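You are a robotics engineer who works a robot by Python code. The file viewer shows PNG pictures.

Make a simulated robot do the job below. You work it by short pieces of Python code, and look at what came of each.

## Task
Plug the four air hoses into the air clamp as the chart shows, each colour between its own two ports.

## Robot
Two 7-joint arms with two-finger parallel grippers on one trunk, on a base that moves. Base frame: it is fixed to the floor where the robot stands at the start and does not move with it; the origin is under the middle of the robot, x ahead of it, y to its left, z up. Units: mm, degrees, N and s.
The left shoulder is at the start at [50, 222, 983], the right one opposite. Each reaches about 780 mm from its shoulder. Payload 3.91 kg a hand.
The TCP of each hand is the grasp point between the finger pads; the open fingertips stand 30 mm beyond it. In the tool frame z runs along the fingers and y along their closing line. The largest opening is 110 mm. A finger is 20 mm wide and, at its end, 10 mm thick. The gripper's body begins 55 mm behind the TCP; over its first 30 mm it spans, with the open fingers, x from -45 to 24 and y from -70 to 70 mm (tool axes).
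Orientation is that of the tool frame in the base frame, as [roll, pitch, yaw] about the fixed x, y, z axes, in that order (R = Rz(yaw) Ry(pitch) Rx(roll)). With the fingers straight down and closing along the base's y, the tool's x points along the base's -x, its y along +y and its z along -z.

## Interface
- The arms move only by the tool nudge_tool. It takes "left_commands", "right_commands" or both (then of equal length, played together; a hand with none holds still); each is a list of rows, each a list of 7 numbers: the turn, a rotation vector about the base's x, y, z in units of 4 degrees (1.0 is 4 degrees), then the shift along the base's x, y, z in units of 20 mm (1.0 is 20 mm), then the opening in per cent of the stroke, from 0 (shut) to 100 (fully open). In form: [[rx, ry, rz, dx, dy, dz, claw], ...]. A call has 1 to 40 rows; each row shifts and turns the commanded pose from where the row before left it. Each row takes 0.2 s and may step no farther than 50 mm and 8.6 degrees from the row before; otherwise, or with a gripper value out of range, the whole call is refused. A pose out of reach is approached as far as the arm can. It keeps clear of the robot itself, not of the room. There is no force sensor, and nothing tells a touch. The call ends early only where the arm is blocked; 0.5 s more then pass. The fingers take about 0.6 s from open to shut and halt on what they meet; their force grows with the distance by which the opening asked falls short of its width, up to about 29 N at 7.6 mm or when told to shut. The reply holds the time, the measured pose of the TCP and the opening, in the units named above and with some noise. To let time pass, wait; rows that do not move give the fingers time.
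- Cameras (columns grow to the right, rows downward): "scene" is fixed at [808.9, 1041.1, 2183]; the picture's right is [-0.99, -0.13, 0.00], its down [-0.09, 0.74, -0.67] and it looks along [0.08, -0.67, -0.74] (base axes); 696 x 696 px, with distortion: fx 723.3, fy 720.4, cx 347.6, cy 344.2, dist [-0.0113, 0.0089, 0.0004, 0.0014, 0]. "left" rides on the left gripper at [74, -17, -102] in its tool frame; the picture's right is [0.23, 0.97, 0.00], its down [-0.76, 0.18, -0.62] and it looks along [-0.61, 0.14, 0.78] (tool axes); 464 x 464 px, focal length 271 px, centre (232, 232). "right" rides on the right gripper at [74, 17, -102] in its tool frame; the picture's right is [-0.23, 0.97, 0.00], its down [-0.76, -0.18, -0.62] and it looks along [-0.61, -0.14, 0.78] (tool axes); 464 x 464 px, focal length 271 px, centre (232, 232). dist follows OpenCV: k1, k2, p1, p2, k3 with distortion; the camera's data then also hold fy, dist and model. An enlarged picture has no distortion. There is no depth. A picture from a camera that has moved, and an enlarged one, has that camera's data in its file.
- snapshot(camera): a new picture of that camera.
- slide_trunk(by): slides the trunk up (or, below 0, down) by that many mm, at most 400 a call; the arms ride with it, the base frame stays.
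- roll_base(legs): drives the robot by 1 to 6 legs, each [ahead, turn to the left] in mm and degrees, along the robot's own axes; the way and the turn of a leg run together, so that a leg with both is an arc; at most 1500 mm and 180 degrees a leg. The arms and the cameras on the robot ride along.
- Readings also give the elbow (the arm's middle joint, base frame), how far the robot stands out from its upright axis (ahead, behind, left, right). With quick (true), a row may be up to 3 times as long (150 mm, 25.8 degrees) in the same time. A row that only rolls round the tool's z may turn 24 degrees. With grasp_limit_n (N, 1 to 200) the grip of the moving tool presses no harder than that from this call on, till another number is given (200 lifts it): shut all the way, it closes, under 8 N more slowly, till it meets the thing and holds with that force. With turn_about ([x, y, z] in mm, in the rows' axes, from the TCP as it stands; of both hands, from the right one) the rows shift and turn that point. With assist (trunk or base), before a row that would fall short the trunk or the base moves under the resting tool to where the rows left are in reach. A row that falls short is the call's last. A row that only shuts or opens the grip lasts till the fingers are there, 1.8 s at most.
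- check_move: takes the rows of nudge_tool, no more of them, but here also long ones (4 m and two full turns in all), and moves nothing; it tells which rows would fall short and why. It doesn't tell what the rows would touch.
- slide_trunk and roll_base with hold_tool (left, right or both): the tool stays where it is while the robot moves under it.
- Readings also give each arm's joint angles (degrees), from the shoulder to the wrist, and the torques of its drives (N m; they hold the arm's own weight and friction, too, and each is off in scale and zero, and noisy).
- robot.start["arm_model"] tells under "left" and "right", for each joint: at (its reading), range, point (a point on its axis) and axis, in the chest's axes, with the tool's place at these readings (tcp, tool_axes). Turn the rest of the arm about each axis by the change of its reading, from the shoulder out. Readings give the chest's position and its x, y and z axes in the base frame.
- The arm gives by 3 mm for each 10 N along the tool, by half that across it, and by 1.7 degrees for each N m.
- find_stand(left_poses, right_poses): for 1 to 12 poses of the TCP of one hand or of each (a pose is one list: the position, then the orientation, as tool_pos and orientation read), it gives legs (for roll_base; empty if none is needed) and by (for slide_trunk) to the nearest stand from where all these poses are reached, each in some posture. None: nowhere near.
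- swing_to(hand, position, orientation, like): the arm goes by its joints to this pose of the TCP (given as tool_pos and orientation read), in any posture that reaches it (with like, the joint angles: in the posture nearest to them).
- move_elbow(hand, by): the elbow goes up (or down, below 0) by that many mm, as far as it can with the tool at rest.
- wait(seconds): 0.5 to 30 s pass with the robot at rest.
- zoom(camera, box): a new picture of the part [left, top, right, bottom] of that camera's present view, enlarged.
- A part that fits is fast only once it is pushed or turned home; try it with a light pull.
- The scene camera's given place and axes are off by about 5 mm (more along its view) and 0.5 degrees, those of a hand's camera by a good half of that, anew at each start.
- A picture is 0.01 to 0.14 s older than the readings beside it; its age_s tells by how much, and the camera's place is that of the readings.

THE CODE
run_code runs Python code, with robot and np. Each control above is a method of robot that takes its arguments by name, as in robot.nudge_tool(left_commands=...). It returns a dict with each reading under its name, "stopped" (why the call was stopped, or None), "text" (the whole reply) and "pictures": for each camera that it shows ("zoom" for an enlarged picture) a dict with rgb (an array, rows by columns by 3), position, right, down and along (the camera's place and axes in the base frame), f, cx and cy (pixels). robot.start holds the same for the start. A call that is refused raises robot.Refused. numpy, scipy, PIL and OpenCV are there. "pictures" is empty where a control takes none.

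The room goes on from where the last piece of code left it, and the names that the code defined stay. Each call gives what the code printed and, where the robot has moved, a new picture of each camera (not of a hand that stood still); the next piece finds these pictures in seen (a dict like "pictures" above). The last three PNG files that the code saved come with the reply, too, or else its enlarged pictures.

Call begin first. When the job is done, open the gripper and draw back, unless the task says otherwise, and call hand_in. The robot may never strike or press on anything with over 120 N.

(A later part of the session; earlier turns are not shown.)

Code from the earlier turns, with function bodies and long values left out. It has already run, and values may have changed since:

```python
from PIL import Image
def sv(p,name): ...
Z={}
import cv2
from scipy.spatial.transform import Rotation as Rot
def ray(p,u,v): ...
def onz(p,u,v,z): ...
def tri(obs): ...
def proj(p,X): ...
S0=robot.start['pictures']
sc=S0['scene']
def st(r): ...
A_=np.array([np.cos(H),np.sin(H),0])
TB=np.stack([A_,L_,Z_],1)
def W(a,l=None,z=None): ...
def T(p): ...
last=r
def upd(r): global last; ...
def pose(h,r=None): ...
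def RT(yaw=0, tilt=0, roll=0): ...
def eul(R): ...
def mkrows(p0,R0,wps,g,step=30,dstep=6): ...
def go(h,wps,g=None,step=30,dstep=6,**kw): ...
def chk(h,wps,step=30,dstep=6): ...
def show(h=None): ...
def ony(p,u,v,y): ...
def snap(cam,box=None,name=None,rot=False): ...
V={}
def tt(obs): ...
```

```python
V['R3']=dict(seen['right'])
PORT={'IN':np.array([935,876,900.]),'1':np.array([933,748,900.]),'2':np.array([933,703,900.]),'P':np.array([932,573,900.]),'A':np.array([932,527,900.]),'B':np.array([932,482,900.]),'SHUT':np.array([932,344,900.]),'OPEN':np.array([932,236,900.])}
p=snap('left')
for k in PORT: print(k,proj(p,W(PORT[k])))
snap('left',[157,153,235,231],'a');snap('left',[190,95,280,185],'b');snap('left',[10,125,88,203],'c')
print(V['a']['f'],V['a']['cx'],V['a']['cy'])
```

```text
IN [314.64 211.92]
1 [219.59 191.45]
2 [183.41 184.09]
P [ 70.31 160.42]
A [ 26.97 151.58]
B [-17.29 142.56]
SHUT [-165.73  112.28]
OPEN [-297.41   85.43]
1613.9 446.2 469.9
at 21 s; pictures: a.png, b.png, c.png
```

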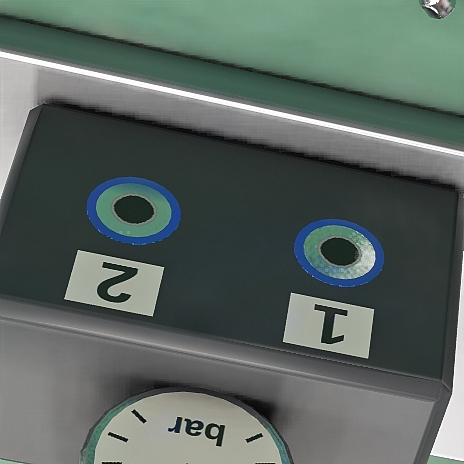

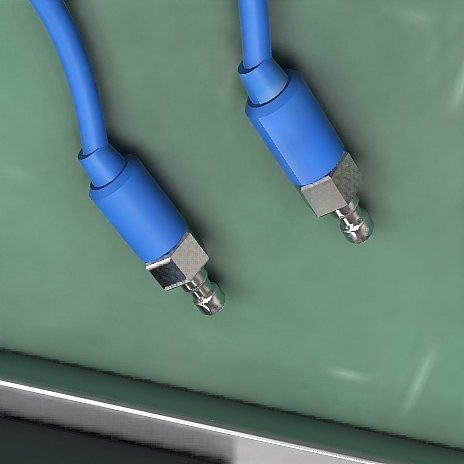

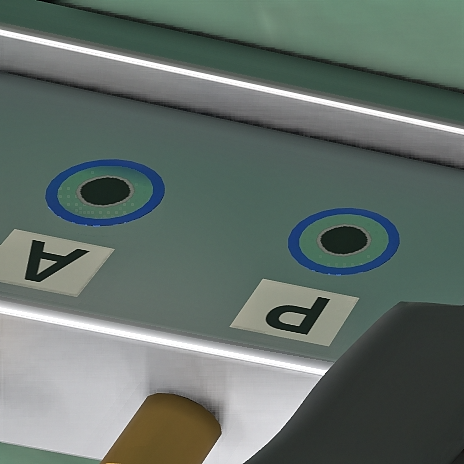

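```python
from scipy.optimize import least_squares
def rays(p,uv):
    uv=np.asarray(uv,float)
    x=(uv[:,0]-p['cx'])/p['f'];y=(uv[:,1]-p['cy'])/p.get('fy',p['f'])
    return np.array(p['along'])[None]+x[:,None]*np.array(p['right'])[None]+y[:,None]*np.array(p['down'])[None]
def onplane(p,uv,n,d):
    D=rays(p,uv);o=np.array(p['position']);t=(d-o@n)/(D@n);return o+D*t[:,None]
def ring(p,Xw,tol=14):
    im=p['rgb'].astype(float)
    s=im[...,2]-0.5*(im[...,0]+im[...,1])
    m=((s>0.30*im[...,2])&(s>18)).astype('uint8')
    m=cv2.morphologyEx(m,cv2.MORPH_CLOSE,np.ones((3,3),'uint8'))
    cs,_=cv2.findContours(m,cv2.RETR_EXTERNAL,cv2.CHAIN_APPROX_NONE)
    best=None
    for c in cs:
        if len(c)<50: continue
        Q=onplane(p,c[:,0,:],A_,Xw@A_)@TB
        q=Q[:,1:];M=np.c_[2*q,np.ones(len(q))];sol=np.linalg.lstsq(M,(q**2).sum(1),rcond=None)[0]
        cc=sol[:2];rr=np.sqrt(sol[2]+cc@cc);e=np.std(np.linalg.norm(q-cc,axis=1))
        if 8.5<rr<12 and e<0.3 and np.linalg.norm(cc-T(Xw)[1:])<tol:
            if best is None or e<best[2]: best=(cc,rr,e)
    if best is None:return None
    X=W(Xw@A_,*best[0]);return proj(p,X),best[1],best[2],X
OBS=[]
def nobs(p):
    return {k:v for k,v in p.items() if k!='rgb'}
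def seeports(cam,names=None,tol=14):
    p=snap(cam);out=[]
    n=p['rgb'].shape[0]
    for k in names or PORT:
        X=W(PORT[k])
        if (X-p['position'])@p['along']<20:continue
        u,v=proj(p,X)
        if not(12<u<n-12 and 12<v<(290 if cam!='scene' else n)):continue
        d=(X-p['position'])@p['along'];hw=max(39 if cam!='scene' else 58,p['f']*22/d)
        u=np.clip(u,hw,n-hw);v=np.clip(v,hw,n-hw)
        z=snap(cam,[round(u-hw),round(v-hw),round(u+hw),round(v+hw)])
        rr=ring(z,X,tol)
        if rr is None:continue
        OBS.append(dict(cam=cam,k=k,p=nobs(z),uv=rr[0],t=last['t']))
        out.append((k,np.round(T(rr[3])[1:],1).tolist(),round(rr[1],2),round(rr[2],2)))
    print(out)
seeports('left')
for pos,o in [((850,760,1010),(0,10,0)),((830,800,1000),(-30,15,0)),((840,720,1010),(30,15,0)),((850,700,990),(-40,5,0)),((820,680,1030),(-15,25,0)),((860,760,1020),(0,0,-25)),((860,790,1010),(50,10,0))]:
    w=[(W(pos),RT(*o))]
    t=chk('left',w)
    if 'every row' not in t: print(pos,o,t);continue
    go('left',w);upd(robot.wait(seconds=0.5));show('left');seeports('left')
```

```text
[('IN', [864.8, 907.0], np.float64(9.28), np.float64(0.08)), ('1', [741.7, 908.4], np.float64(9.46), np.float64(0.08)), ('2', [699.6, 908.2], np.float64(9.45), np.float64(0.08)), ('P', [573.7, 908.5], np.float64(9.21), np.float64(0.08)), ('A', [531.7, 908.3], np.float64(9.19), np.float64(0.08))]
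left T [ 849.24  760.56 1010.  ] z [0.175, 0.0, -0.985] x [-0.985, -0.002, -0.175] gap 110.1 elb [ 596.58  946.51 1221.2 ] q [113.7, 38.3, -113.1, 86.5, -78.2, 76.5, -134.5]
chest [ 315.17  559.52 1131.6 ] base [518.1, 374.8, -25.8] t 22.6
[('1', [743.8, 909.6], np.float64(9.25), np.float64(0.07)), ('2', [702.4, 909.5], np.float64(9.25), np.float64(0.06))]
left T [830.72 800.04 997.4 ] z [0.226, -0.123, -0.966] x [-0.835, 0.486, -0.257] gap 110.1 elb [ 559.31  995.44 1201.  ] q [112.8, 51.0, -111.8, 94.8, -79.5, 70.7, -168.3]
chest [ 314.45  557.97 1131.1 ] base [518.1, 374.8, -25.8] t 24.7
[('1', [748.9, 906.7], np.float64(9.31), np.float64(0.07)), ('2', [707.3, 906.7], np.float64(9.28), np.float64(0.07))]
left T [ 840.86  719.14 1012.7 ] z [0.227, 0.122, -0.966] x [-0.839, -0.48, -0.257] gap 110.1 elb [ 610.67  910.38 1242.6 ] q [116.5, 30.2, -116.0, 89.6, -81.8, 77.3, -94.3]
chest [ 314.36  559.58 1131.9 ] base [518.1, 374.8, -25.8] t 27.7
[('1', [737.4, 909.1], np.float64(9.21), np.float64(0.07)), ('2', [696.3, 908.8], np.float64(9.21), np.float64(0.06))]
left T [849.05 699.46 988.8 ] z [0.07, -0.058, -0.996] x [-0.766, 0.636, -0.091] gap 110.1 elb [ 627.33  905.9  1200.5 ] q [106.6, 29.8, -107.4, 79.4, -75.0, 78.9, -172.3]
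chest [ 314.81  557.92 1131.9 ] base [518.1, 374.8, -25.8] t 31.1
[('2', [698.7, 909.8], np.float64(9.1), np.float64(0.06))]
left T [ 820.59  679.79 1029.4 ] z [0.407, -0.109, -0.907] x [-0.875, 0.238, -0.421] gap 110.1 elb [ 592.28  946.27 1226.2 ] q [114.9, 38.2, -108.1, 104.3, -91.4, 67.3, -127.4]
chest [ 314.81  557.92 1131.9 ] base [518.1, 374.8, -25.8] t 33.3
[('1', [738.7, 907.4], np.float64(9.39), np.float64(0.07)), ('2', [696.8, 907.3], np.float64(9.39), np.float64(0.06)), ('P', [571.6, 907.9], np.float64(9.14), np.float64(0.07))]
left T [ 860.44  759.5  1021.7 ] z [0.004, -0.421, -0.907] x [-1.0, -0.002, -0.003] gap 110.1 elb [ 599.12  962.37 1186.3 ] q [103.7, 42.0, -101.5, 71.2, -57.7, 79.1, -152.9]
chest [ 314.81  557.92 1132.3 ] base [518.1, 374.8, -25.8] t 35.5
[]
left T [ 858.16  790.65 1009.2 ] z [0.111, 0.132, -0.985] x [-0.633, -0.755, -0.172] gap 110.1 elb [ 603.45  931.06 1233.5 ] q [115.1, 34.5, -118.2, 79.8, -77.3, 81.4, -89.2]
chest [ 314.81  557.92 1132.3 ] base [518.1, 374.8, -25.8] t 38.5
[('2', [701.4, 912.4], np.float64(9.05), np.float64(0.06))]
at 38 s; pictures: scene, left, 101_zoom.png, 102_zoom.png, 103_zoom.png
```

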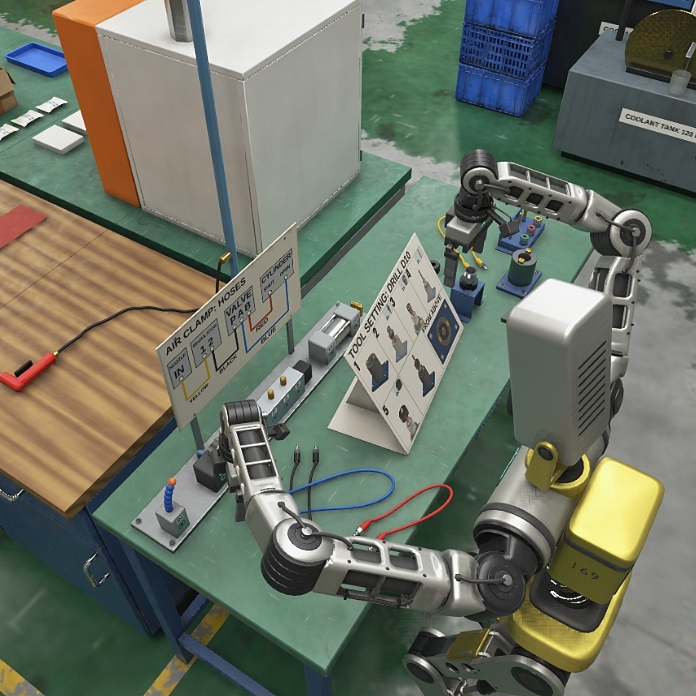

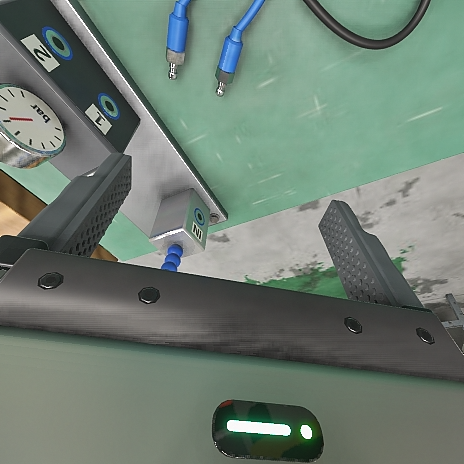

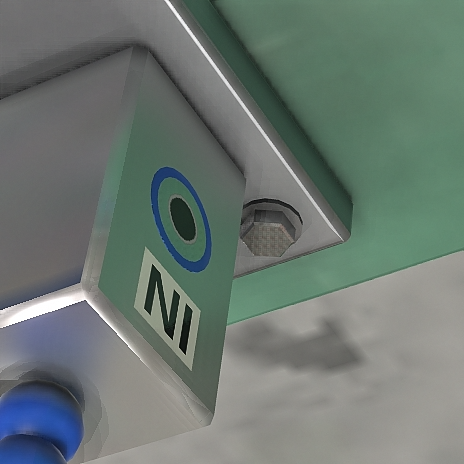

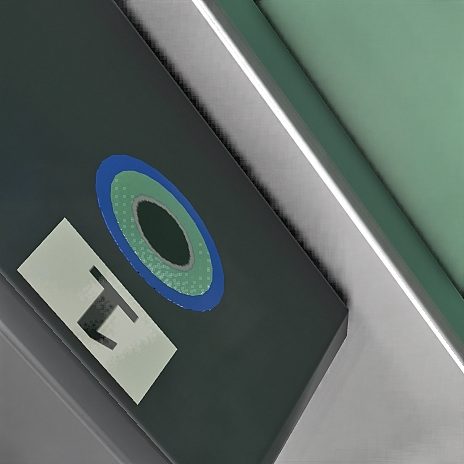

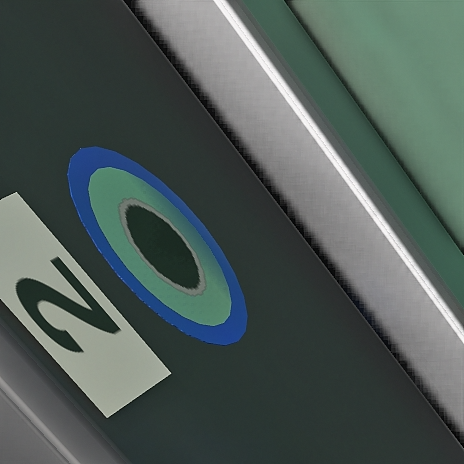

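```python
CAL={'left':np.zeros(6),'right':np.zeros(6),'scene':np.zeros(6)}
def cor(p,cam=None,c=None):
    cam=cam or p.get('cam','scene')
    c=CAL[cam] if c is None else c
    C=np.stack([p['right'],p['down'],p['along']],1).astype(float)
    U,_,Vt=np.linalg.svd(C);C=U@Vt
    q=dict(p);q['position']=np.array(p['position'],float)+C@c[:3]
    C2=C@Rot.from_rotvec(c[3:],degrees=True).as_matrix()
    q['right'],q['down'],q['along']=C2[:,0],C2[:,1],C2[:,2]
    return q
def BA(obs,verbose=True,cams=('left','right','scene')):
    ks=sorted({o['k'] for o in obs});cams=[c for c in cams if any(o['cam']==c for o in obs)]
    def unpack(x):
        c=dict(CAL);c.update({cm:x[6*i:6*i+6] for i,cm in enumerate(cams)});P={k:x[6*len(cams)+3*i:6*len(cams)+3*i+3] for i,k in enumerate(ks)};return c,P
    def res1(x):
        c,P=unpack(x);out=[]
        for o in obs:
            q=cor(o['p'],o['cam'],c[o['cam']]);X=W(P[o['k']])
            out.append((proj(q,X)-o['uv'])/q['f']*((X-q['position'])@q['along']))
        return np.array(out)
    def res(x):
        c,P=unpack(x)
        pr=[c[cm]/np.array([3,3,3,.3,.3,.3] if cm!='scene' else [5,5,10,.5,.5,.5])*0.3 for cm in cams]
        pp=[(P[k]-PORT[k])*0.003 for k in ks]
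        return np.concatenate([res1(x).ravel()]+pr+pp)
    x0=np.concatenate([CAL[c] for c in cams]+[PORT[k] for k in ks])
    s=least_squares(res,x0);c,P=unpack(s.x);e=res1(s.x)
    if verbose:
        for o,ee in zip(obs,e):print(o['cam'],o['k'],o['t'],ee)
    print('rms',np.sqrt((e**2).mean()));print(c);print(P)
    return c,P
c,P=BA(OBS)
```

```text
left IN 21.1 [0. 0.]
left 1 21.1 [0.35 0.04]
left 2 21.1 [ 0.12 -0.04]
left P 21.1 [-0.09  0.02]
left A 21.1 [ 0. -0.]
left 1 22.6 [-0.23  0.05]
left 2 22.6 [-0.3  -0.09]
left 1 24.7 [0.04 0.14]
left 2 24.7 [-0.36  0.04]
left 1 27.7 [ 0.09 -0.2 ]
left 2 27.7 [-0.12 -0.31]
left 2 31.1 [0.62 0.07]
left 1 33.3 [-0.12 -0.01]
left 2 33.3 [-0.21 -0.08]
left P 33.3 [ 0.09 -0.04]
left 2 38.5 [0.11 0.37]
rms 0.1959169985234638
{'left': array([-0.9 , -2.09, -3.64,  0.09,  0.11, -0.25]), 'right': array([0., 0., 0., 0., 0., 0.]), 'scene': array([0., 0., 0., 0., 0., 0.])}
{'1': array([946.56, 742.04, 891.3 ]), '2': array([946.32, 696.54, 891.59]), 'A': array([934.36, 525.67, 903.53]), 'IN': array([938.49, 868.22, 898.91]), 'P': array([944.49, 562.16, 893.7 ])}
at 38 s; pictures: none, as the robot has not moved
```

```python
CAL.update(c)
PORT={'IN':np.array([948,877,891.5]),'1':np.array([946.5,742,891.5]),'2':np.array([946,697,891.5]),'P':np.array([944.5,562,891.5]),'A':np.array([944,517,891.5]),'B':np.array([943.5,472,891.5]),'SHUT':np.array([942,330,891.5]),'OPEN':np.array([941,222,891.5])}
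def seeports(cam,names=None,tol=14,quiet=False):
    p=cor(snap(cam));out=[]
    n=p['rgb'].shape[0]
    for k in names or PORT:
        X=W(PORT[k])
        if (X-p['position'])@p['along']<20:continue
        u,v=proj(p,X)
        if not(12<u<n-12 and 12<v<(290 if cam!='scene' else n)):continue
        d=(X-p['position'])@p['along'];hw=max(39 if cam!='scene' else 58,p['f']*22/d)
        u=np.clip(u,hw,n-hw);v=np.clip(v,hw,n-hw)
        z=snap(cam,[round(u-hw),round(v-hw),round(u+hw),round(v+hw)])
        rr=ring(cor(z),X,tol)
        if rr is None:continue
        OBS.append(dict(cam=cam,k=k,p=nobs(z),uv=rr[0],t=last['t']))
        out.append((k,np.round(T(rr[3])[1:],1).tolist(),float(round(rr[1],2)),float(round(rr[2],2))))
    if not quiet:print(out)
    return out
seeports('left')
for pos,o in [((860,850,980),(0,15,0)),((850,830,1020),(20,20,0)),((800,760,960),(0,30,0)),((860,640,1000),(-30,10,0)),((850,650,960),(-35,15,0)),((880,620,1020),(-20,5,0))]:
    w=[(W(pos),RT(*o))]
    t=chk('left',w)
    if 'every row' not in t: print(pos,o,t);continue
    go('left',w);upd(robot.wait(seconds=0.5));show('left');seeports('left')
c,P=BA(OBS)
snap('left',None,'a')
```

```text
[('IN', [875.4, 888.6], 10.13, 0.11), ('1', [741.6, 891.0], 10.17, 0.08), ('2', [696.3, 891.8], 10.1, 0.07)]
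left T [859.9  851.05 979.8 ] z [0.254, 0.002, -0.967] x [-0.967, -0.0, -0.254] gap 110.1 elb [ 564.12  991.28 1201.8 ] q [112.8, 49.4, -117.3, 87.1, -83.5, 69.5, -144.1]
chest [ 314.13  559.14 1130.1 ] base [518.1, 374.8, -25.8] t 41.3
[('IN', [873.2, 889.9], 10.06, 0.06), ('2', [696.9, 892.2], 10.05, 0.06)]
left T [ 851.43  829.44 1020.8 ] z [0.331, 0.12, -0.936] x [-0.878, -0.325, -0.352] gap 110.1 elb [ 562.11  983.28 1228.6 ] q [119.5, 47.0, -118.6, 94.4, -89.5, 73.6, -113.9]
chest [ 313.81  558.88 1131.2 ] base [518.1, 374.8, -25.8] t 43.0
[('IN', [872.5, 889.2], 10.03, 0.07), ('1', [740.9, 891.1], 10.1, 0.07), ('2', [696.1, 891.8], 10.03, 0.06)]
left T [799.86 760.93 958.4 ] z [0.498, -0.002, -0.867] x [-0.867, -0.0, -0.498] gap 110.1 elb [ 560.16  995.51 1207.7 ] q [116.1, 49.8, -122.8, 117.3, -110.6, 60.4, -105.6]
chest [ 314.69  558.41 1129.6 ] base [518.1, 374.8, -25.8] t 44.8
[('IN', [872.9, 891.6], 10.02, 0.07), ('1', [740.8, 892.5], 10.14, 0.06), ('2', [695.6, 892.7], 10.11, 0.06)]
left T [ 861.48  640.38 1001.5 ] z [0.145, -0.086, -0.986] x [-0.852, 0.496, -0.168] gap 110.1 elb [ 642.34  867.55 1213.7 ] q [108.9, 21.6, -108.8, 76.4, -73.8, 74.3, -157.9]
chest [ 314.69  558.41 1129.6 ] base [518.1, 374.8, -25.8] t 47.0
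[('1', [743.1, 892.2], 10.1, 0.07), ('2', [697.7, 893.1], 10.07, 0.07), ('P', [564.0, 895.5], 9.75, 0.07), ('A', [520.1, 896.3], 9.69, 0.08)]
left T [847.74 646.88 959.8 ] z [0.211, -0.147, -0.966] x [-0.792, 0.554, -0.257] gap 110.1 elb [ 633.46  899.6  1198.9 ] q [106.4, 27.6, -111.7, 87.1, -80.4, 63.3, -157.2]
chest [ 314.43  558.73 1132.1 ] base [518.1, 374.8, -25.8] t 48.2
[('1', [742.7, 892.0], 10.16, 0.05), ('P', [562.5, 894.7], 9.83, 0.06), ('A', [518.3, 895.3], 9.78, 0.07)]
left T [ 879.98  621.53 1020.5 ] z [0.086, -0.027, -0.996] x [-0.937, 0.337, -0.091] gap 110.1 elb [ 647.15  822.45 1219.7 ] q [108.5, 12.1, -108.6, 60.9, -69.7, 82.0, -153.8]
chest [ 314.43  558.73 1132.1 ] base [518.1, 374.8, -25.8] t 49.8
[('1', [743.6, 890.8], 10.15, 0.1), ('2', [697.9, 892.0], 10.12, 0.09), ('P', [563.5, 895.4], 9.74, 0.08), ('A', [519.6, 896.5], 9.68, 0.09)]
left IN 21.1 [-0.15 -0.03]
left 1 21.1 [ 0.16 -0.21]
left 2 21.1 [ 0.21 -0.18]
left P 21.1 [-0.16  0.23]
left A 21.1 [-0.08  0.54]
left 1 22.6 [-0.47 -0.12]
left 2 22.6 [-0.31 -0.11]
left 1 24.7 [-0.66  0.29]
left 2 24.7 [-0.53  0.07]
left 1 27.7 [ 0.22 -0.08]
left 2 27.7 [-0.02 -0.04]
left 2 31.1 [1.19 0.18]
left 1 33.3 [0.32 0.29]
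left 2 33.3 [0.42 0.17]
left P 33.3 [0.59 0.37]
left 2 38.5 [-0.26  0.08]
left IN 38.5 [-0.22 -0.36]
left 1 38.5 [0.   0.05]
left 2 38.5 [-0.26  0.08]
left IN 41.3 [-0.63 -0.02]
left 2 41.3 [-0.79 -0.41]
left IN 43.0 [0.65 0.47]
left 1 43.0 [0.29 0.06]
left 2 43.0 [0.05 0.02]
left IN 44.8 [ 0.38 -0.03]
left 1 44.8 [ 0.94 -0.13]
left 2 44.8 [ 1.13 -0.23]
left 1 47.0 [-0.36 -0.2 ]
left 2 47.0 [-0.44 -0.29]
left P 47.0 [-0.69 -0.35]
left A 47.0 [-0.61 -0.32]
left 1 48.2 [-0.01  0.35]
left P 48.2 [ 0.56 -0.09]
left A 48.2 [0.81 0.03]
left 1 49.8 [-0.25  0.27]
left 2 49.8 [-0.34  0.19]
left P 49.8 [-0.43 -0.22]
left A 49.8 [-0.26 -0.34]
rms 0.3985082058546786
{'left': array([-1.04, -2.4 , -3.1 , -0.09,  0.2 , -0.39]), 'right': array([0., 0., 0., 0., 0., 0.]), 'scene': array([0., 0., 0., 0., 0., 0.])}
{'1': array([945.47, 742.19, 893.31]), '2': array([945.96, 697.28, 893.09]), 'A': array([945.33, 519.04, 895.56]), 'IN': array([945.21, 872.16, 893.22]), 'P': array([945.64, 562.98, 894.67])}
at 50 s; pictures: scene, left, a.png
```

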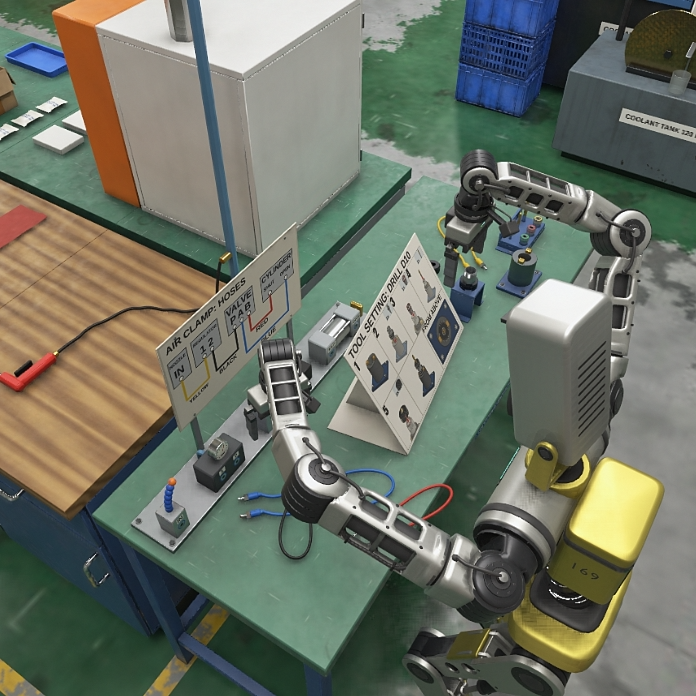

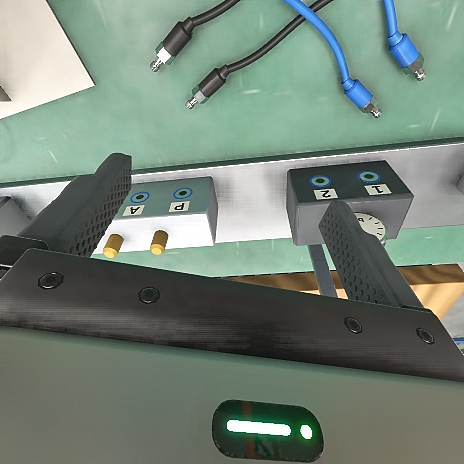

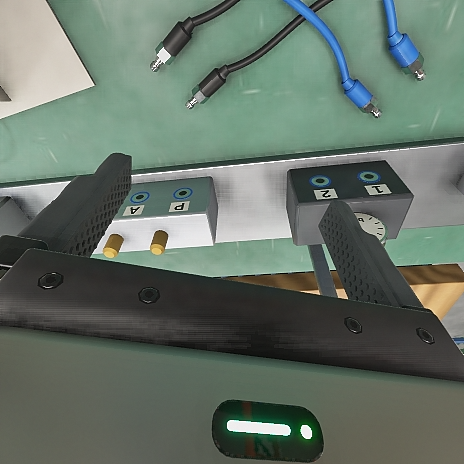

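```python
CAL.update(c)
V['v1']=V['a']
snap('left',[135,5,245,115],'bk_a');snap('left',[325,15,435,125],'bl_a')
go('left',[(W(800,640,1000),RT(-75,5))] if 0 else [(W(840,680,1000),RT(-20,0))]);upd(robot.wait(seconds=0.5));show('left')
snap('left',None,'v2')
```

```text
left T [840.58 679.51 999.4 ] z [0.001, -0.006, -1.0] x [-0.94, 0.342, -0.003] gap 110.1 elb [ 635.61  880.08 1221.1 ] q [110.5, 23.6, -112.1, 75.6, -68.2, 82.0, -152.4]
chest [ 314.35  557.48 1128.9 ] base [518.1, 374.8, -25.8] t 51.3
at 51 s; pictures: scene, left, bk_a.png, bl_a.png, v2.png
```

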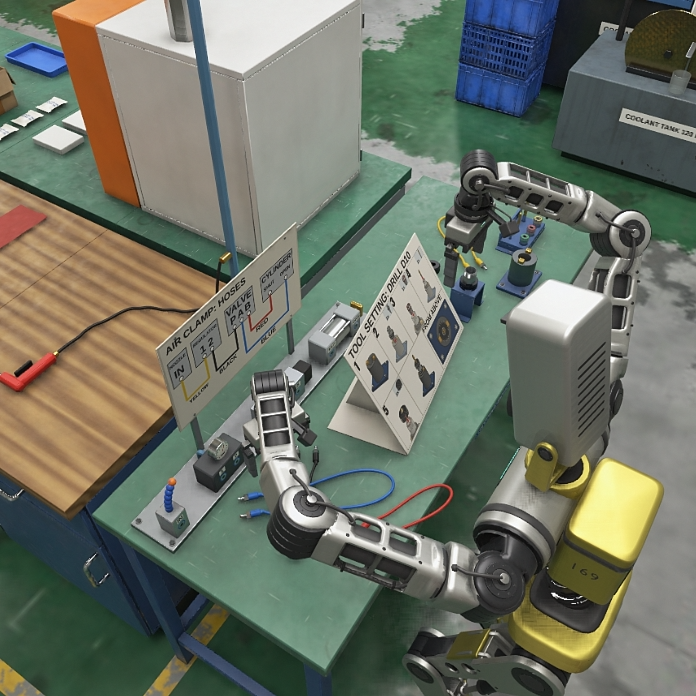

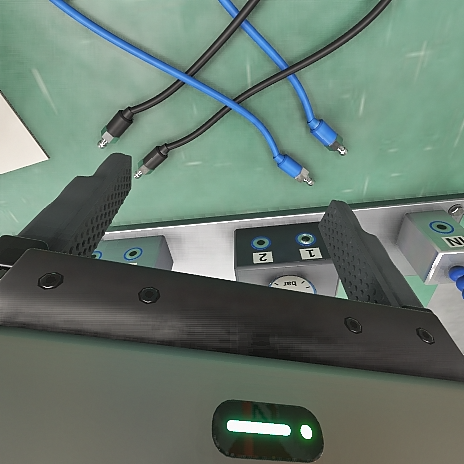

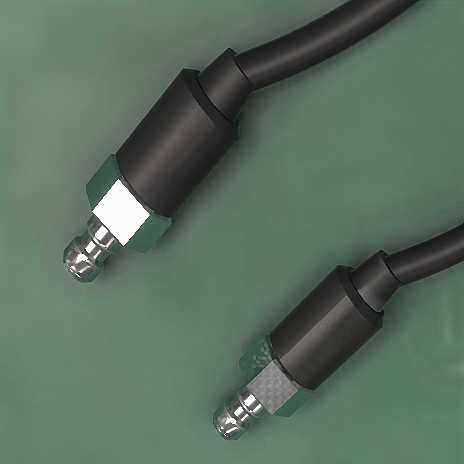

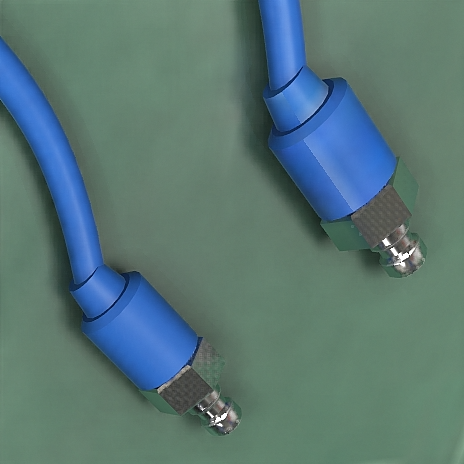

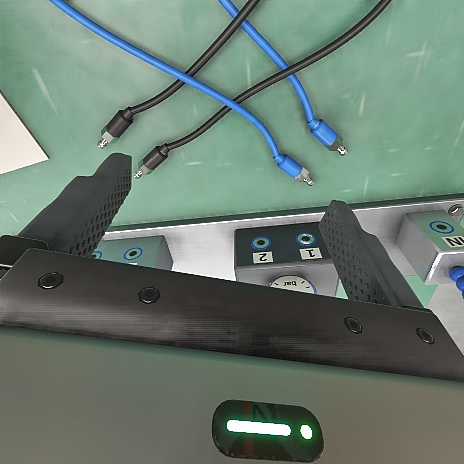

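```python
snap('left',[80,95,190,205],'bk_b');snap('left',[260,100,370,210],'bl_b')
def tc(*obs):
    X,e=tri([(cor(V[n] if isinstance(n,str) else n),u,v) for n,u,v in obs]);return T(X),e
print('card base bl',tc(('v1',95,85.5),('v2',49,158.5),('L2a',239,129),('L1z',39,198)))
print('card tl',tc(('L2a',16,319),(dict(V['R3'],cam='right'),463,196)))
```

```text
card base bl (array([850.37, 502.57, 861.17]), [0.9, 2.6, 1.0, 3.1])
card tl (array([ 813.45,  492.99, 1114.6 ]), [0.3, 0.3])
at 51 s; pictures: bk_b.png, bl_b.png
```

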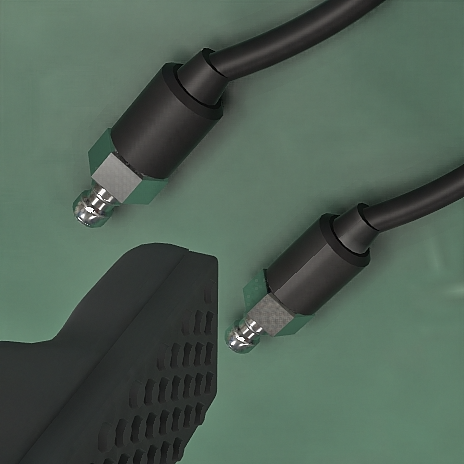

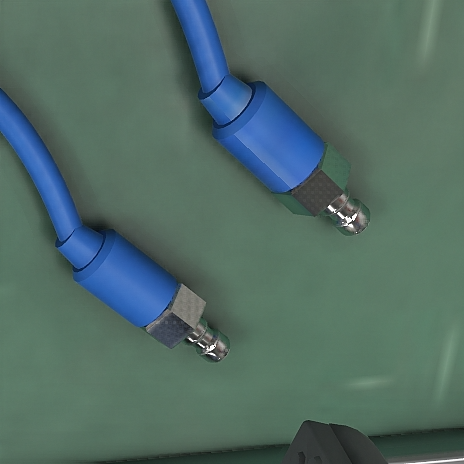

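```python
for nm,pts in [('bk_b',[(83,218),(91,208),(121,174),(133,160),(194,92),(214,68),(166,66),(222,116)]),('bl_b',[(362,226),(354,218),(321,186),(309,174),(240,112),(214,89),(265,84),(215,141)])]:
    Q=np.array([T(onz(cor(V[nm]),u,v,868.5)) for u,v in pts]);print(nm);print(np.c_[Q,np.linalg.norm(Q-Q[0],axis=1)], np.linalg.norm(Q[-1]-Q[-2]))
print(tc(('bk_b',91,208),('bk_a',83,260)),tc(('bk_b',241,337),('bk_a',231,423)),tc(('bl_b',353,218),('bl_a',405,259)),tc(('bl_b',213,347),('bl_a',223,418)))
```

```text
bk_b
[[840.32 561.53 868.5    0.  ]
 [838.44 564.08 868.5    3.16]
 [832.28 573.1  868.5   14.09]
 [829.81 576.65 868.5   18.41]
 [818.35 593.66 868.5   38.92]
 [814.46 599.09 868.5   45.59]
 [813.11 589.96 868.5   39.35]
 [823.36 597.6  868.5   39.85]] 12.781466460471178
bl_b
[[870.17 778.97 868.5    0.  ]
 [868.18 777.02 868.5    2.78]
 [860.4  769.2  868.5   13.81]
 [857.57 766.41 868.5   17.79]
 [843.32 751.18 868.5   38.64]
 [838.27 745.7  868.5   46.09]
 [838.38 755.61 868.5   39.44]
 [848.62 746.63 868.5   38.86]] 13.614362441642717
(array([842.26, 558.27, 857.39]), [0.2, 0.2]) (array([875.76, 580.86, 857.47]), [0.2, 0.2]) (array([874.38, 781.98, 854.65]), [0.0, 0.0]) (array([901.33, 751.96, 858.82]), [0.1, 0.1])
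at 51 s; pictures: none, as the robot has not moved
```

```python
print('bl2',tc(('bl_b',353,218),('bl_a',405,259),('b',356,228),('L2b',298,232),('L1z',311,279)))
print('bl1',tc(('bl_b',213,347),('bl_a',223,418),('b',209,299),('L2b',256,254),('L1z',279,290)))
print('bl2',tc(('bl_b',353,218),('bl_a',405,259),('b',356,228)))
print('card base bl',tc(('v1',95,85.5),('v2',49,158.5),('L2a',239,129)))
for pos,o,nm in [((800,760,950),(0,25,0),'v3'),((800,820,1000),(-45,10,0),'v4')]:
    w=[(W(pos),RT(*o))]
    t=chk('left',w)
    if 'every row' not in t: print(pos,o,t);continue
    go('left',w);upd(robot.wait(seconds=0.5));show('left');seeports('left')
    p=cor(snap('left',None,nm));u,v=proj(p,W(880,760,860));u=np.clip(u,70,394);v=np.clip(v,70,394)
    snap('left',[round(u-70),round(v-70),round(u+70),round(v+70)],nm+'z')
```

```text
bl2 (array([870.03, 777.75, 868.14]), [1.6, 3.0, 2.9, 1.3, 4.2])
bl1 (array([896.57, 749.55, 870.11]), [1.4, 2.6, 3.3, 2.1, 3.2])
bl2 (array([873.23, 780.38, 857.86]), [0.5, 0.3, 0.2])
card base bl (array([850.14, 503.54, 860.81]), [0.1, 1.7, 1.6])
left T [800.98 761.12 949.5 ] z [0.418, 0.005, -0.908] x [-0.909, 0.002, -0.418] gap 110.1 elb [ 567.63  987.07 1214.9 ] q [115.6, 47.9, -123.1, 113.8, -104.1, 60.9, -109.9]
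chest [ 314.35  557.48 1128.9 ] base [518.1, 374.8, -25.8] t 53.4
[('IN', [873.5, 891.7], 10.01, 0.06), ('1', [741.6, 892.7], 10.11, 0.07), ('2', [696.4, 893.1], 10.08, 0.06)]
(800, 820, 1000) (-45, 10, 0) left hand would fall short: row 7, 8 (row 7: joint 7 at its end (1 is at the shoulder); short by 4.0 mm and 3.0 degrees; another posture of the arm reaches the last pose; with assist the robot looks for a place from which the rows are in reach)
at 53 s; pictures: scene, left, v3.png, v3z.png
```

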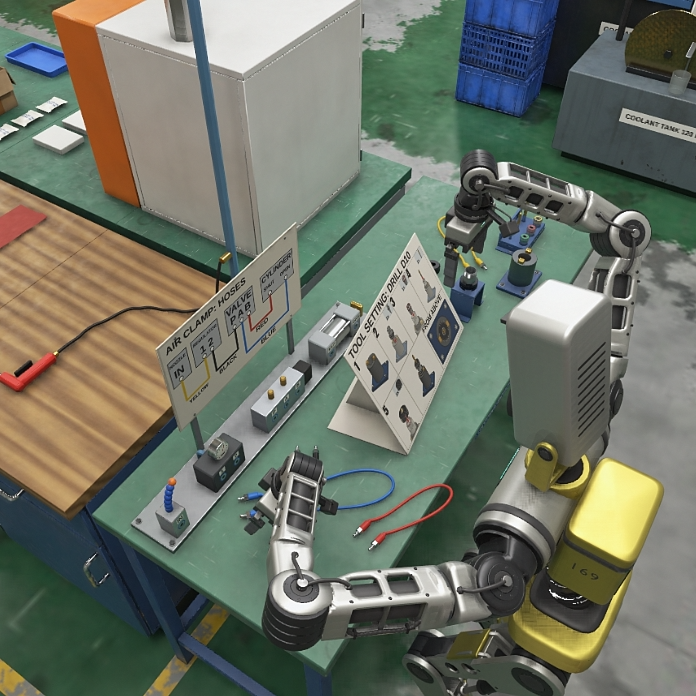

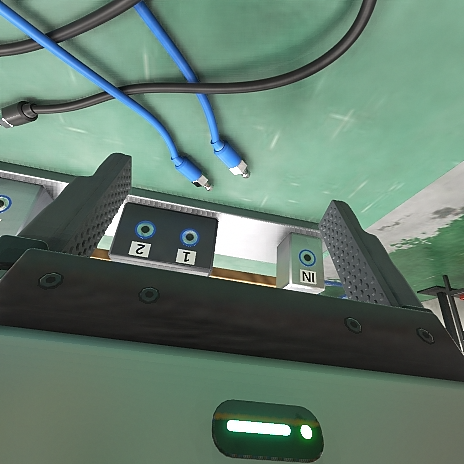

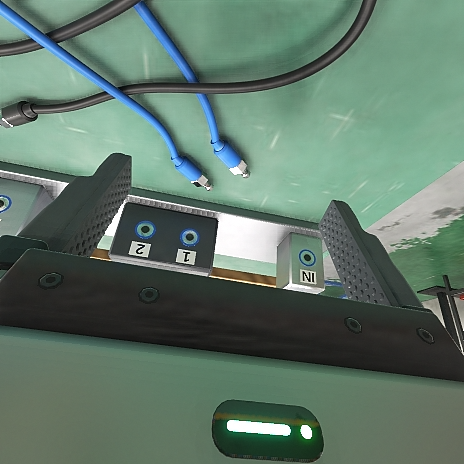

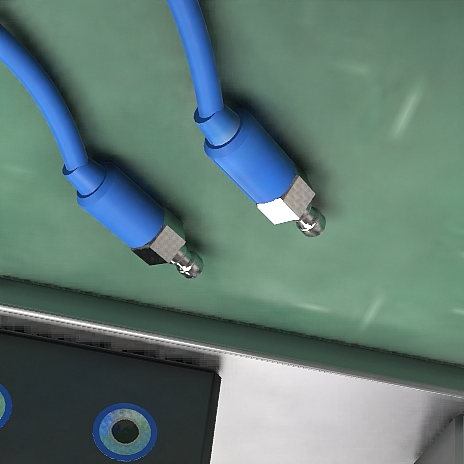

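```python
print('bl2',tc(('bl_b',353,218),('bl_a',405,259),('b',356,228),('v3z',311,222)))
print('bl1',tc(('bl_b',213,347),('bl_a',223,418),('b',209,299),('v3z',190,265)))
c,P=BA(OBS,False);CAL.update(c)
for k,(n,u,v) in {'IN':('clamp',215,537),'1':('clamp',360,372),'2':('clamp',406,318),'P':('cyl',152,601),'A':('cyl',204,540),'B':('cyl',254,482),'SHUT':('cyl',400,317),'OPEN':('cyl',505,196)}.items():
    print(k,T(onz(Z[n],u,v,893)))
snap('scene',[150,410,266,526],'a')
```

```text
bl2 (array([873.58, 780.52, 856.74]), [0.7, 0.2, 0.5, 0.9])
bl1 (array([901.47, 751.81, 858.23]), [0.4, 0.3, 0.1, 0.7])
rms 0.3995499578300436
{'left': array([-0.83, -2.33, -3.  , -0.07,  0.19, -0.43]), 'right': array([0., 0., 0., 0., 0., 0.]), 'scene': array([0., 0., 0., 0., 0., 0.])}
{'1': array([945.43, 742.29, 893.26]), '2': array([945.95, 697.38, 893.08]), 'A': array([945.43, 519.2 , 895.54]), 'IN': array([945.25, 872.36, 892.98]), 'P': array([945.69, 563.15, 894.65])}
IN [936.12 877.64 893.  ]
1 [934.81 748.96 893.  ]
2 [935.1  704.42 893.  ]
P [933.87 570.18 893.  ]
A [934.12 524.37 893.  ]
B [934.11 479.24 893.  ]
SHUT [932.34 341.58 893.  ]
OPEN [931.93 232.7  893.  ]
at 53 s; pictures: a.png
```

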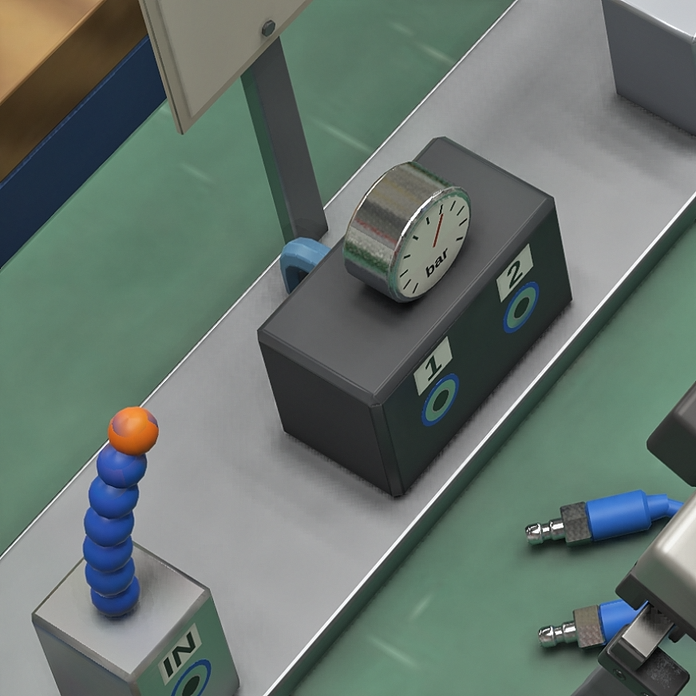

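```python
PORT={'IN':np.array([945.3,872.3,893]),'1':np.array([945.5,742.3,893.]),'2':np.array([945.8,697.3,893.]),'P':np.array([946.5,562.3,893.]),'A':np.array([946.5,517.3,893.]),'B':np.array([946.5,472.3,893.]),'SHUT':np.array([946,333,893.]),'OPEN':np.array([946,224,893.])}
AM=robot.start['arm_model']
def FK(h,q):
    m=AM[h];R=np.eye(3);t=np.zeros(3);pts=[];axs=[]
    for i in range(7):
        p=np.array(m['point'][i]);ax=np.array(m['axis'][i]);ax=ax/np.linalg.norm(ax)
        pts.append(R@p+t);axs.append(R@ax)
        Ri=Rot.from_rotvec(ax*np.radians(q[i]-m['at'][i])).as_matrix()
        t=R@(p-Ri@p)+t;R=R@Ri
    return R@np.array(m['tcp'])+t,R@np.array(m['tool_axes']).T,np.array(pts),np.array(axs)
def chest(r=None):
    r=r or last
    return np.array(r['chest position']),np.array(r['chest axes']).T
cp,cR=chest()
for h in ('left','right'):
    p,R,pts,axs=FK(h,last[h+'_joint angles']);p0,R0=pose(h)
    print(cp+cR@p-p0,Rot.from_matrix(cR@R@R0.T).as_rotvec(degrees=True),cp+cR@pts[3]-last[h+'_elbow'])
for pos,o in [((880,620,1000),(-30,0,-35)),((870,610,980),(-35,5,-40)),((870,610,980),(-20,5,-45)),((870,610,980),(-10,5,-50))]:
    print(chk('left',[(W(pos),RT(*o))]))
```

```text
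[-1.68 -0.08 -0.59] [ 0.03 -0.1   0.04] [-2.28  0.19 -4.28]
[-0.68 -0.79  0.07] [-0.03 -0.04  0.12] [-3.5  -0.35 -1.35]
left hand would fall short: row 10 (row 10: joint 7 at its end (1 is at the shoulder); short by 14.0 mm and 5.0 degrees; another posture of the arm reaches the last pose; with assist the robot looks for a place from which the rows are in reach)
left hand would fall short: row 10, 11 (row 10: joint 7 at its end (1 is at the shoulder); short by 4.0 mm and 1.0 degrees; another posture of the arm reaches the last pose; with assist the robot looks for a place from which the rows are in reach)
every row is in reach
every row is in reach
at 53 s; pictures: scene
```

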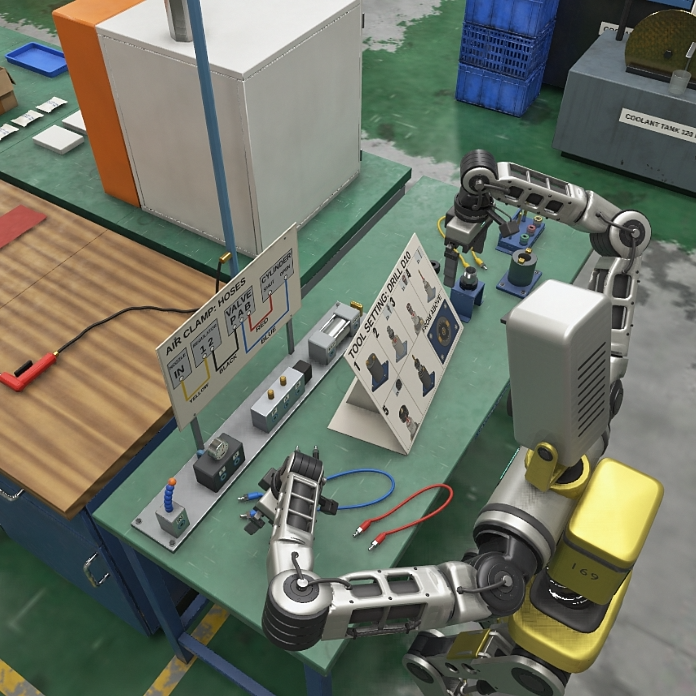

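```python
go('left',[(W(850,700,1000),RT(-5,10,-15)),(W(890,600,1000),RT(-20,5,-45))]);upd(robot.wait(seconds=0.5));show('left');seeports('left')
snap('left',None,'v5');snap('left',[0,0,300,300],'v5z')
```

```text
left T [ 888.86  597.75 1002.7 ] z [-0.155, -0.688, -0.709] x [-0.957, 0.283, -0.066] gap 110.1 elb [ 657.17  851.84 1130.2 ] q [89.8, 18.4, -88.2, 46.9, -47.7, 79.2, -172.7]
chest [ 314.97  558.99 1131.2 ] base [518.1, 374.8, -25.8] t 56.3
[('P', [563.4, 892.1], 9.81, 0.13), ('A', [519.2, 893.1], 9.71, 0.16)]
at 56 s; pictures: scene, left, v5.png, v5z.png
```

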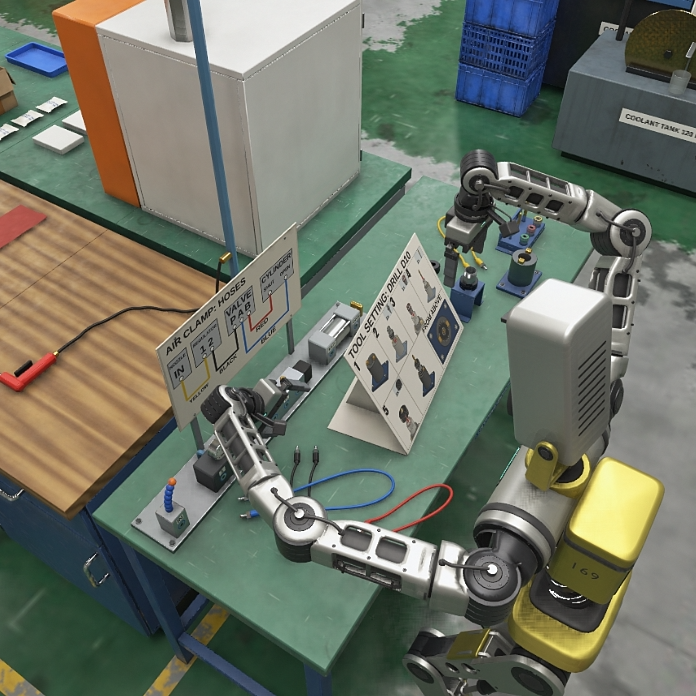

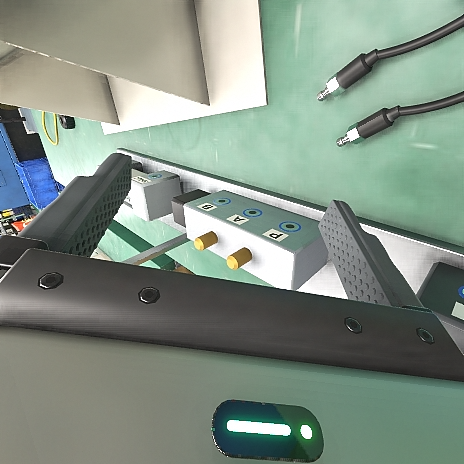

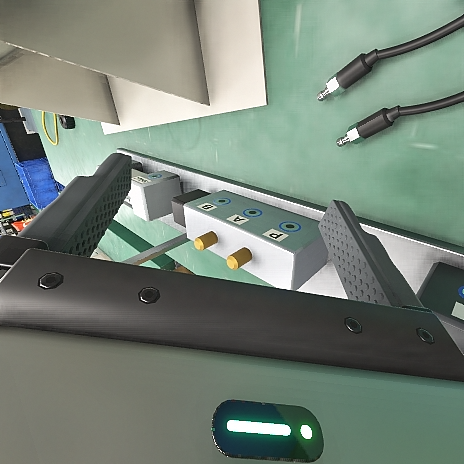

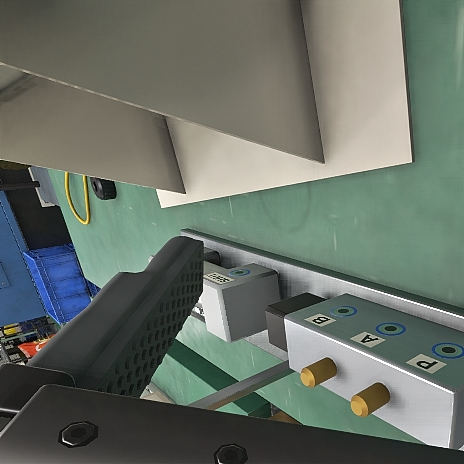

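```python
p=cor(V['v5z'])
bl=T(onz(p,412,162,852));br=T(onz(p,161,208,852));r1=T(onz(p,324,162,852));r2=T(onz(p,185,193,852))
print(bl,br,r1,r2,np.linalg.norm(bl-br))
e=(bl-br);e/=np.linalg.norm(e);ew=W(e)
for base,uvs in [(r1,[(162,113),(0,63)]),(r2,[(80,173),(0,160)])]:
    print(onplane(p,uvs,ew,W(base)@ew)@TB)
# scene calibration with ports + few points
for k,(n,u,v) in {'IN':('clamp',215,537),'1':('clamp',360,372),'2':('clamp',406,318),'P':('cyl',152,601),'A':('cyl',204,540),'B':('cyl',254,482),'SHUT':('cyl',400,317),'OPEN':('cyl',505,196)}.items():
    pass
pairs=[(Z['clamp'],215,537,PORT['IN']),(Z['clamp'],360,372,PORT['1']),(Z['clamp'],406,318,PORT['2']),(Z['cyl'],152,601,PORT['P']),(Z['cyl'],204,540,PORT['A']),(Z['cyl'],254,482,PORT['B']),(Z['cross'],50,342,[901.5,751.8,857.5]),(Z['cross'],62,434,[873.6,780.5,857.5]),(Z['cross'],459,62,[842.3,558.3,857.5]),(Z['cross'],362,65,[875.8,580.9,857.5]),(Z['hoses'],300,119,bl)]
def rs(c):
    out=[]
    for p,u,v,X in pairs:
        q=cor(p,'scene',c);X=W(X);out+=list((proj(q,X)-[u,v])/q['f']*1700)
    return np.r_[out,c/np.array([5,5,10,.5,.5,.5])*.5]
s=least_squares(rs,np.zeros(6));print(s.x,s.fun);CAL['scene']=s.x
for k,(n,u,v) in {'SHUT':('cyl',400,317),'OPEN':('cyl',505,196)}.items(): print(k,T(onz(cor(Z[n]),u,v,893)))
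print('card fl',T(onz(cor(Z['hoses']),523,194,852)),'fr',T(onz(cor(V['card']),524,303,852)))
print('card tl',T(onz(cor(Z['cyl']),449,332,1112)),'tr',T(onz(cor(V['card']),388,36,1112)))
print('card tl',tc((Z['cyl'],449,332),('L2a',16,319)),'tr',tc(('card',388,36),(dict(V['R3'],cam='right'),142,291)))
for n,uv in {'post L':(Z['clamp'],285,285),'post R':(Z['cyl'],226,323)}.items(): print(n,T(onz(cor(uv[0]),uv[1],uv[2],860)))
for n,(u,v) in {'tl':(101,425),'tr':(541,24),'bl':(176,685),'br':(557,293)}.items(): print(n,onplane(cor(Z['chart']),[(u,v)],A_,1020)@TB)
for n,(u,v) in {'t_near_left':(328,668),'t_near_right':(598,238),'t_far_right':(424,177),'t_far_left':(92,515)}.items():
    q=cor(sc);print(n,T(onz(q,u,v,850)))
```

```text
[851.17 498.63 852.  ] [926.63  82.48 852.  ] [855.21 414.52 852.  ] [900.4  164.08 852.  ] 422.93596842482475
[[ 822.84  408.65  965.81]
 [ 803.42  405.13 1032.63]]
[[ 870.76  158.71  952.88]
 [ 855.26  155.9  1012.32]]
[ 1.72  2.72  5.82  0.46 -0.32 -0.23] [-0.25  0.51  0.29 -0.52  0.87 -0.53  0.42 -0.92  0.35  0.14  0.5   0.57  0.41  0.84 -0.22  0.2  -0.62  0.42 -1.15  0.   -0.61 -0.76  0.17  0.27
  0.29  0.46 -0.32 -0.23]
SHUT [946.89 333.46 893.  ]
OPEN [947.54 223.79 893.  ]
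card fl [662.81 464.98 852.  ] fr [731.8  55.  852. ]
card tl [ 811.46  491.07 1112.  ] tr [ 881.25   77.36 1112.  ]
card tl (array([ 807.9 ,  497.17, 1119.37]), [0.5, 0.5]) tr (array([ 881.6 ,   76.61, 1111.19]), [0.1, 0.1])
post L [1042.43  704.83  860.  ]
post R [1043.92  365.66  860.  ]
tl [[1020.    758.39 1257.22]]
tr [[1020.    343.82 1259.19]]
bl [[1020.    759.06 1016.39]]
br [[1020.    346.24 1016.76]]
t_near_left [561.17 931.76 850.  ]
t_near_right [ 569.08 -483.62  850.  ]
t_far_right [1137.79 -482.74  850.  ]
t_far_left [1136.74  941.1   850.  ]
at 56 s; pictures: none, as the robot has not moved
```

```python
go('left',[(W(850,700,1020),RT(-5,10,-15)),(W(760,800,1060),RT(0,15,0))])
pos=W(640,330,1330)
y=pos+np.array([0,0,60])-sc['position'];y/=np.linalg.norm(y);y=-y
z=np.array([0,0,-1.]);z=z-y*(z@y);z/=np.linalg.norm(z);Rs=np.stack([np.cross(y,z),y,z],1)
print(TB.T@Rs)
t=chk('right',[(pos,Rs)]);print(t)
if 'every row' in t:
    go('right',[(pos,Rs)]);show()
    p0,R0=pose('right');u,v=proj(cor(sc),p0-R0[:,2]*100)
    z=cor(snap('scene',[round(u-95),round(v-95),round(u+95),round(v+95)]))
    im=np.ascontiguousarray(z['rgb']).astype('uint8')
    for gx in range(-80,141,20):
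        for gz in range(-240,41,20):
            uu,vv=proj(z,p0+R0@np.array([gx,0,gz]));cv2.circle(im,(int(round(uu)),int(round(vv))),2,(255,0,0) if gx and gz else (255,255,0),-1)
    Image.fromarray(im).resize((1044,1044),Image.LANCZOS).save('prof.png')
```

```text
[[-0.94 -0.27 -0.21]
 [-0.34  0.74  0.58]
 [ 0.    0.62 -0.79]]
every row is in reach
left T [ 757.99  801.98 1058.5 ] z [0.259, -0.01, -0.966] x [-0.966, -0.002, -0.259] gap 110.1 elb [ 522.32 1020.34 1215.5 ] q [121.4, 58.3, -106.3, 112.2, -82.7, 84.4, -126.8]
right T [ 639.57  329.02 1331.4 ] z [-0.204, 0.577, -0.791] x [-0.939, -0.344, -0.009] gap 110.1 elb [ 451.67  132.39 1330.1 ] q [-21.2, 133.9, 54.9, 76.0, -11.0, 109.6, -158.0]
chest [ 315.23  558.67 1130.9 ] base [518.1, 374.8, -25.8] t 60.9
at 61 s; pictures: scene, right, left, prof.png
```

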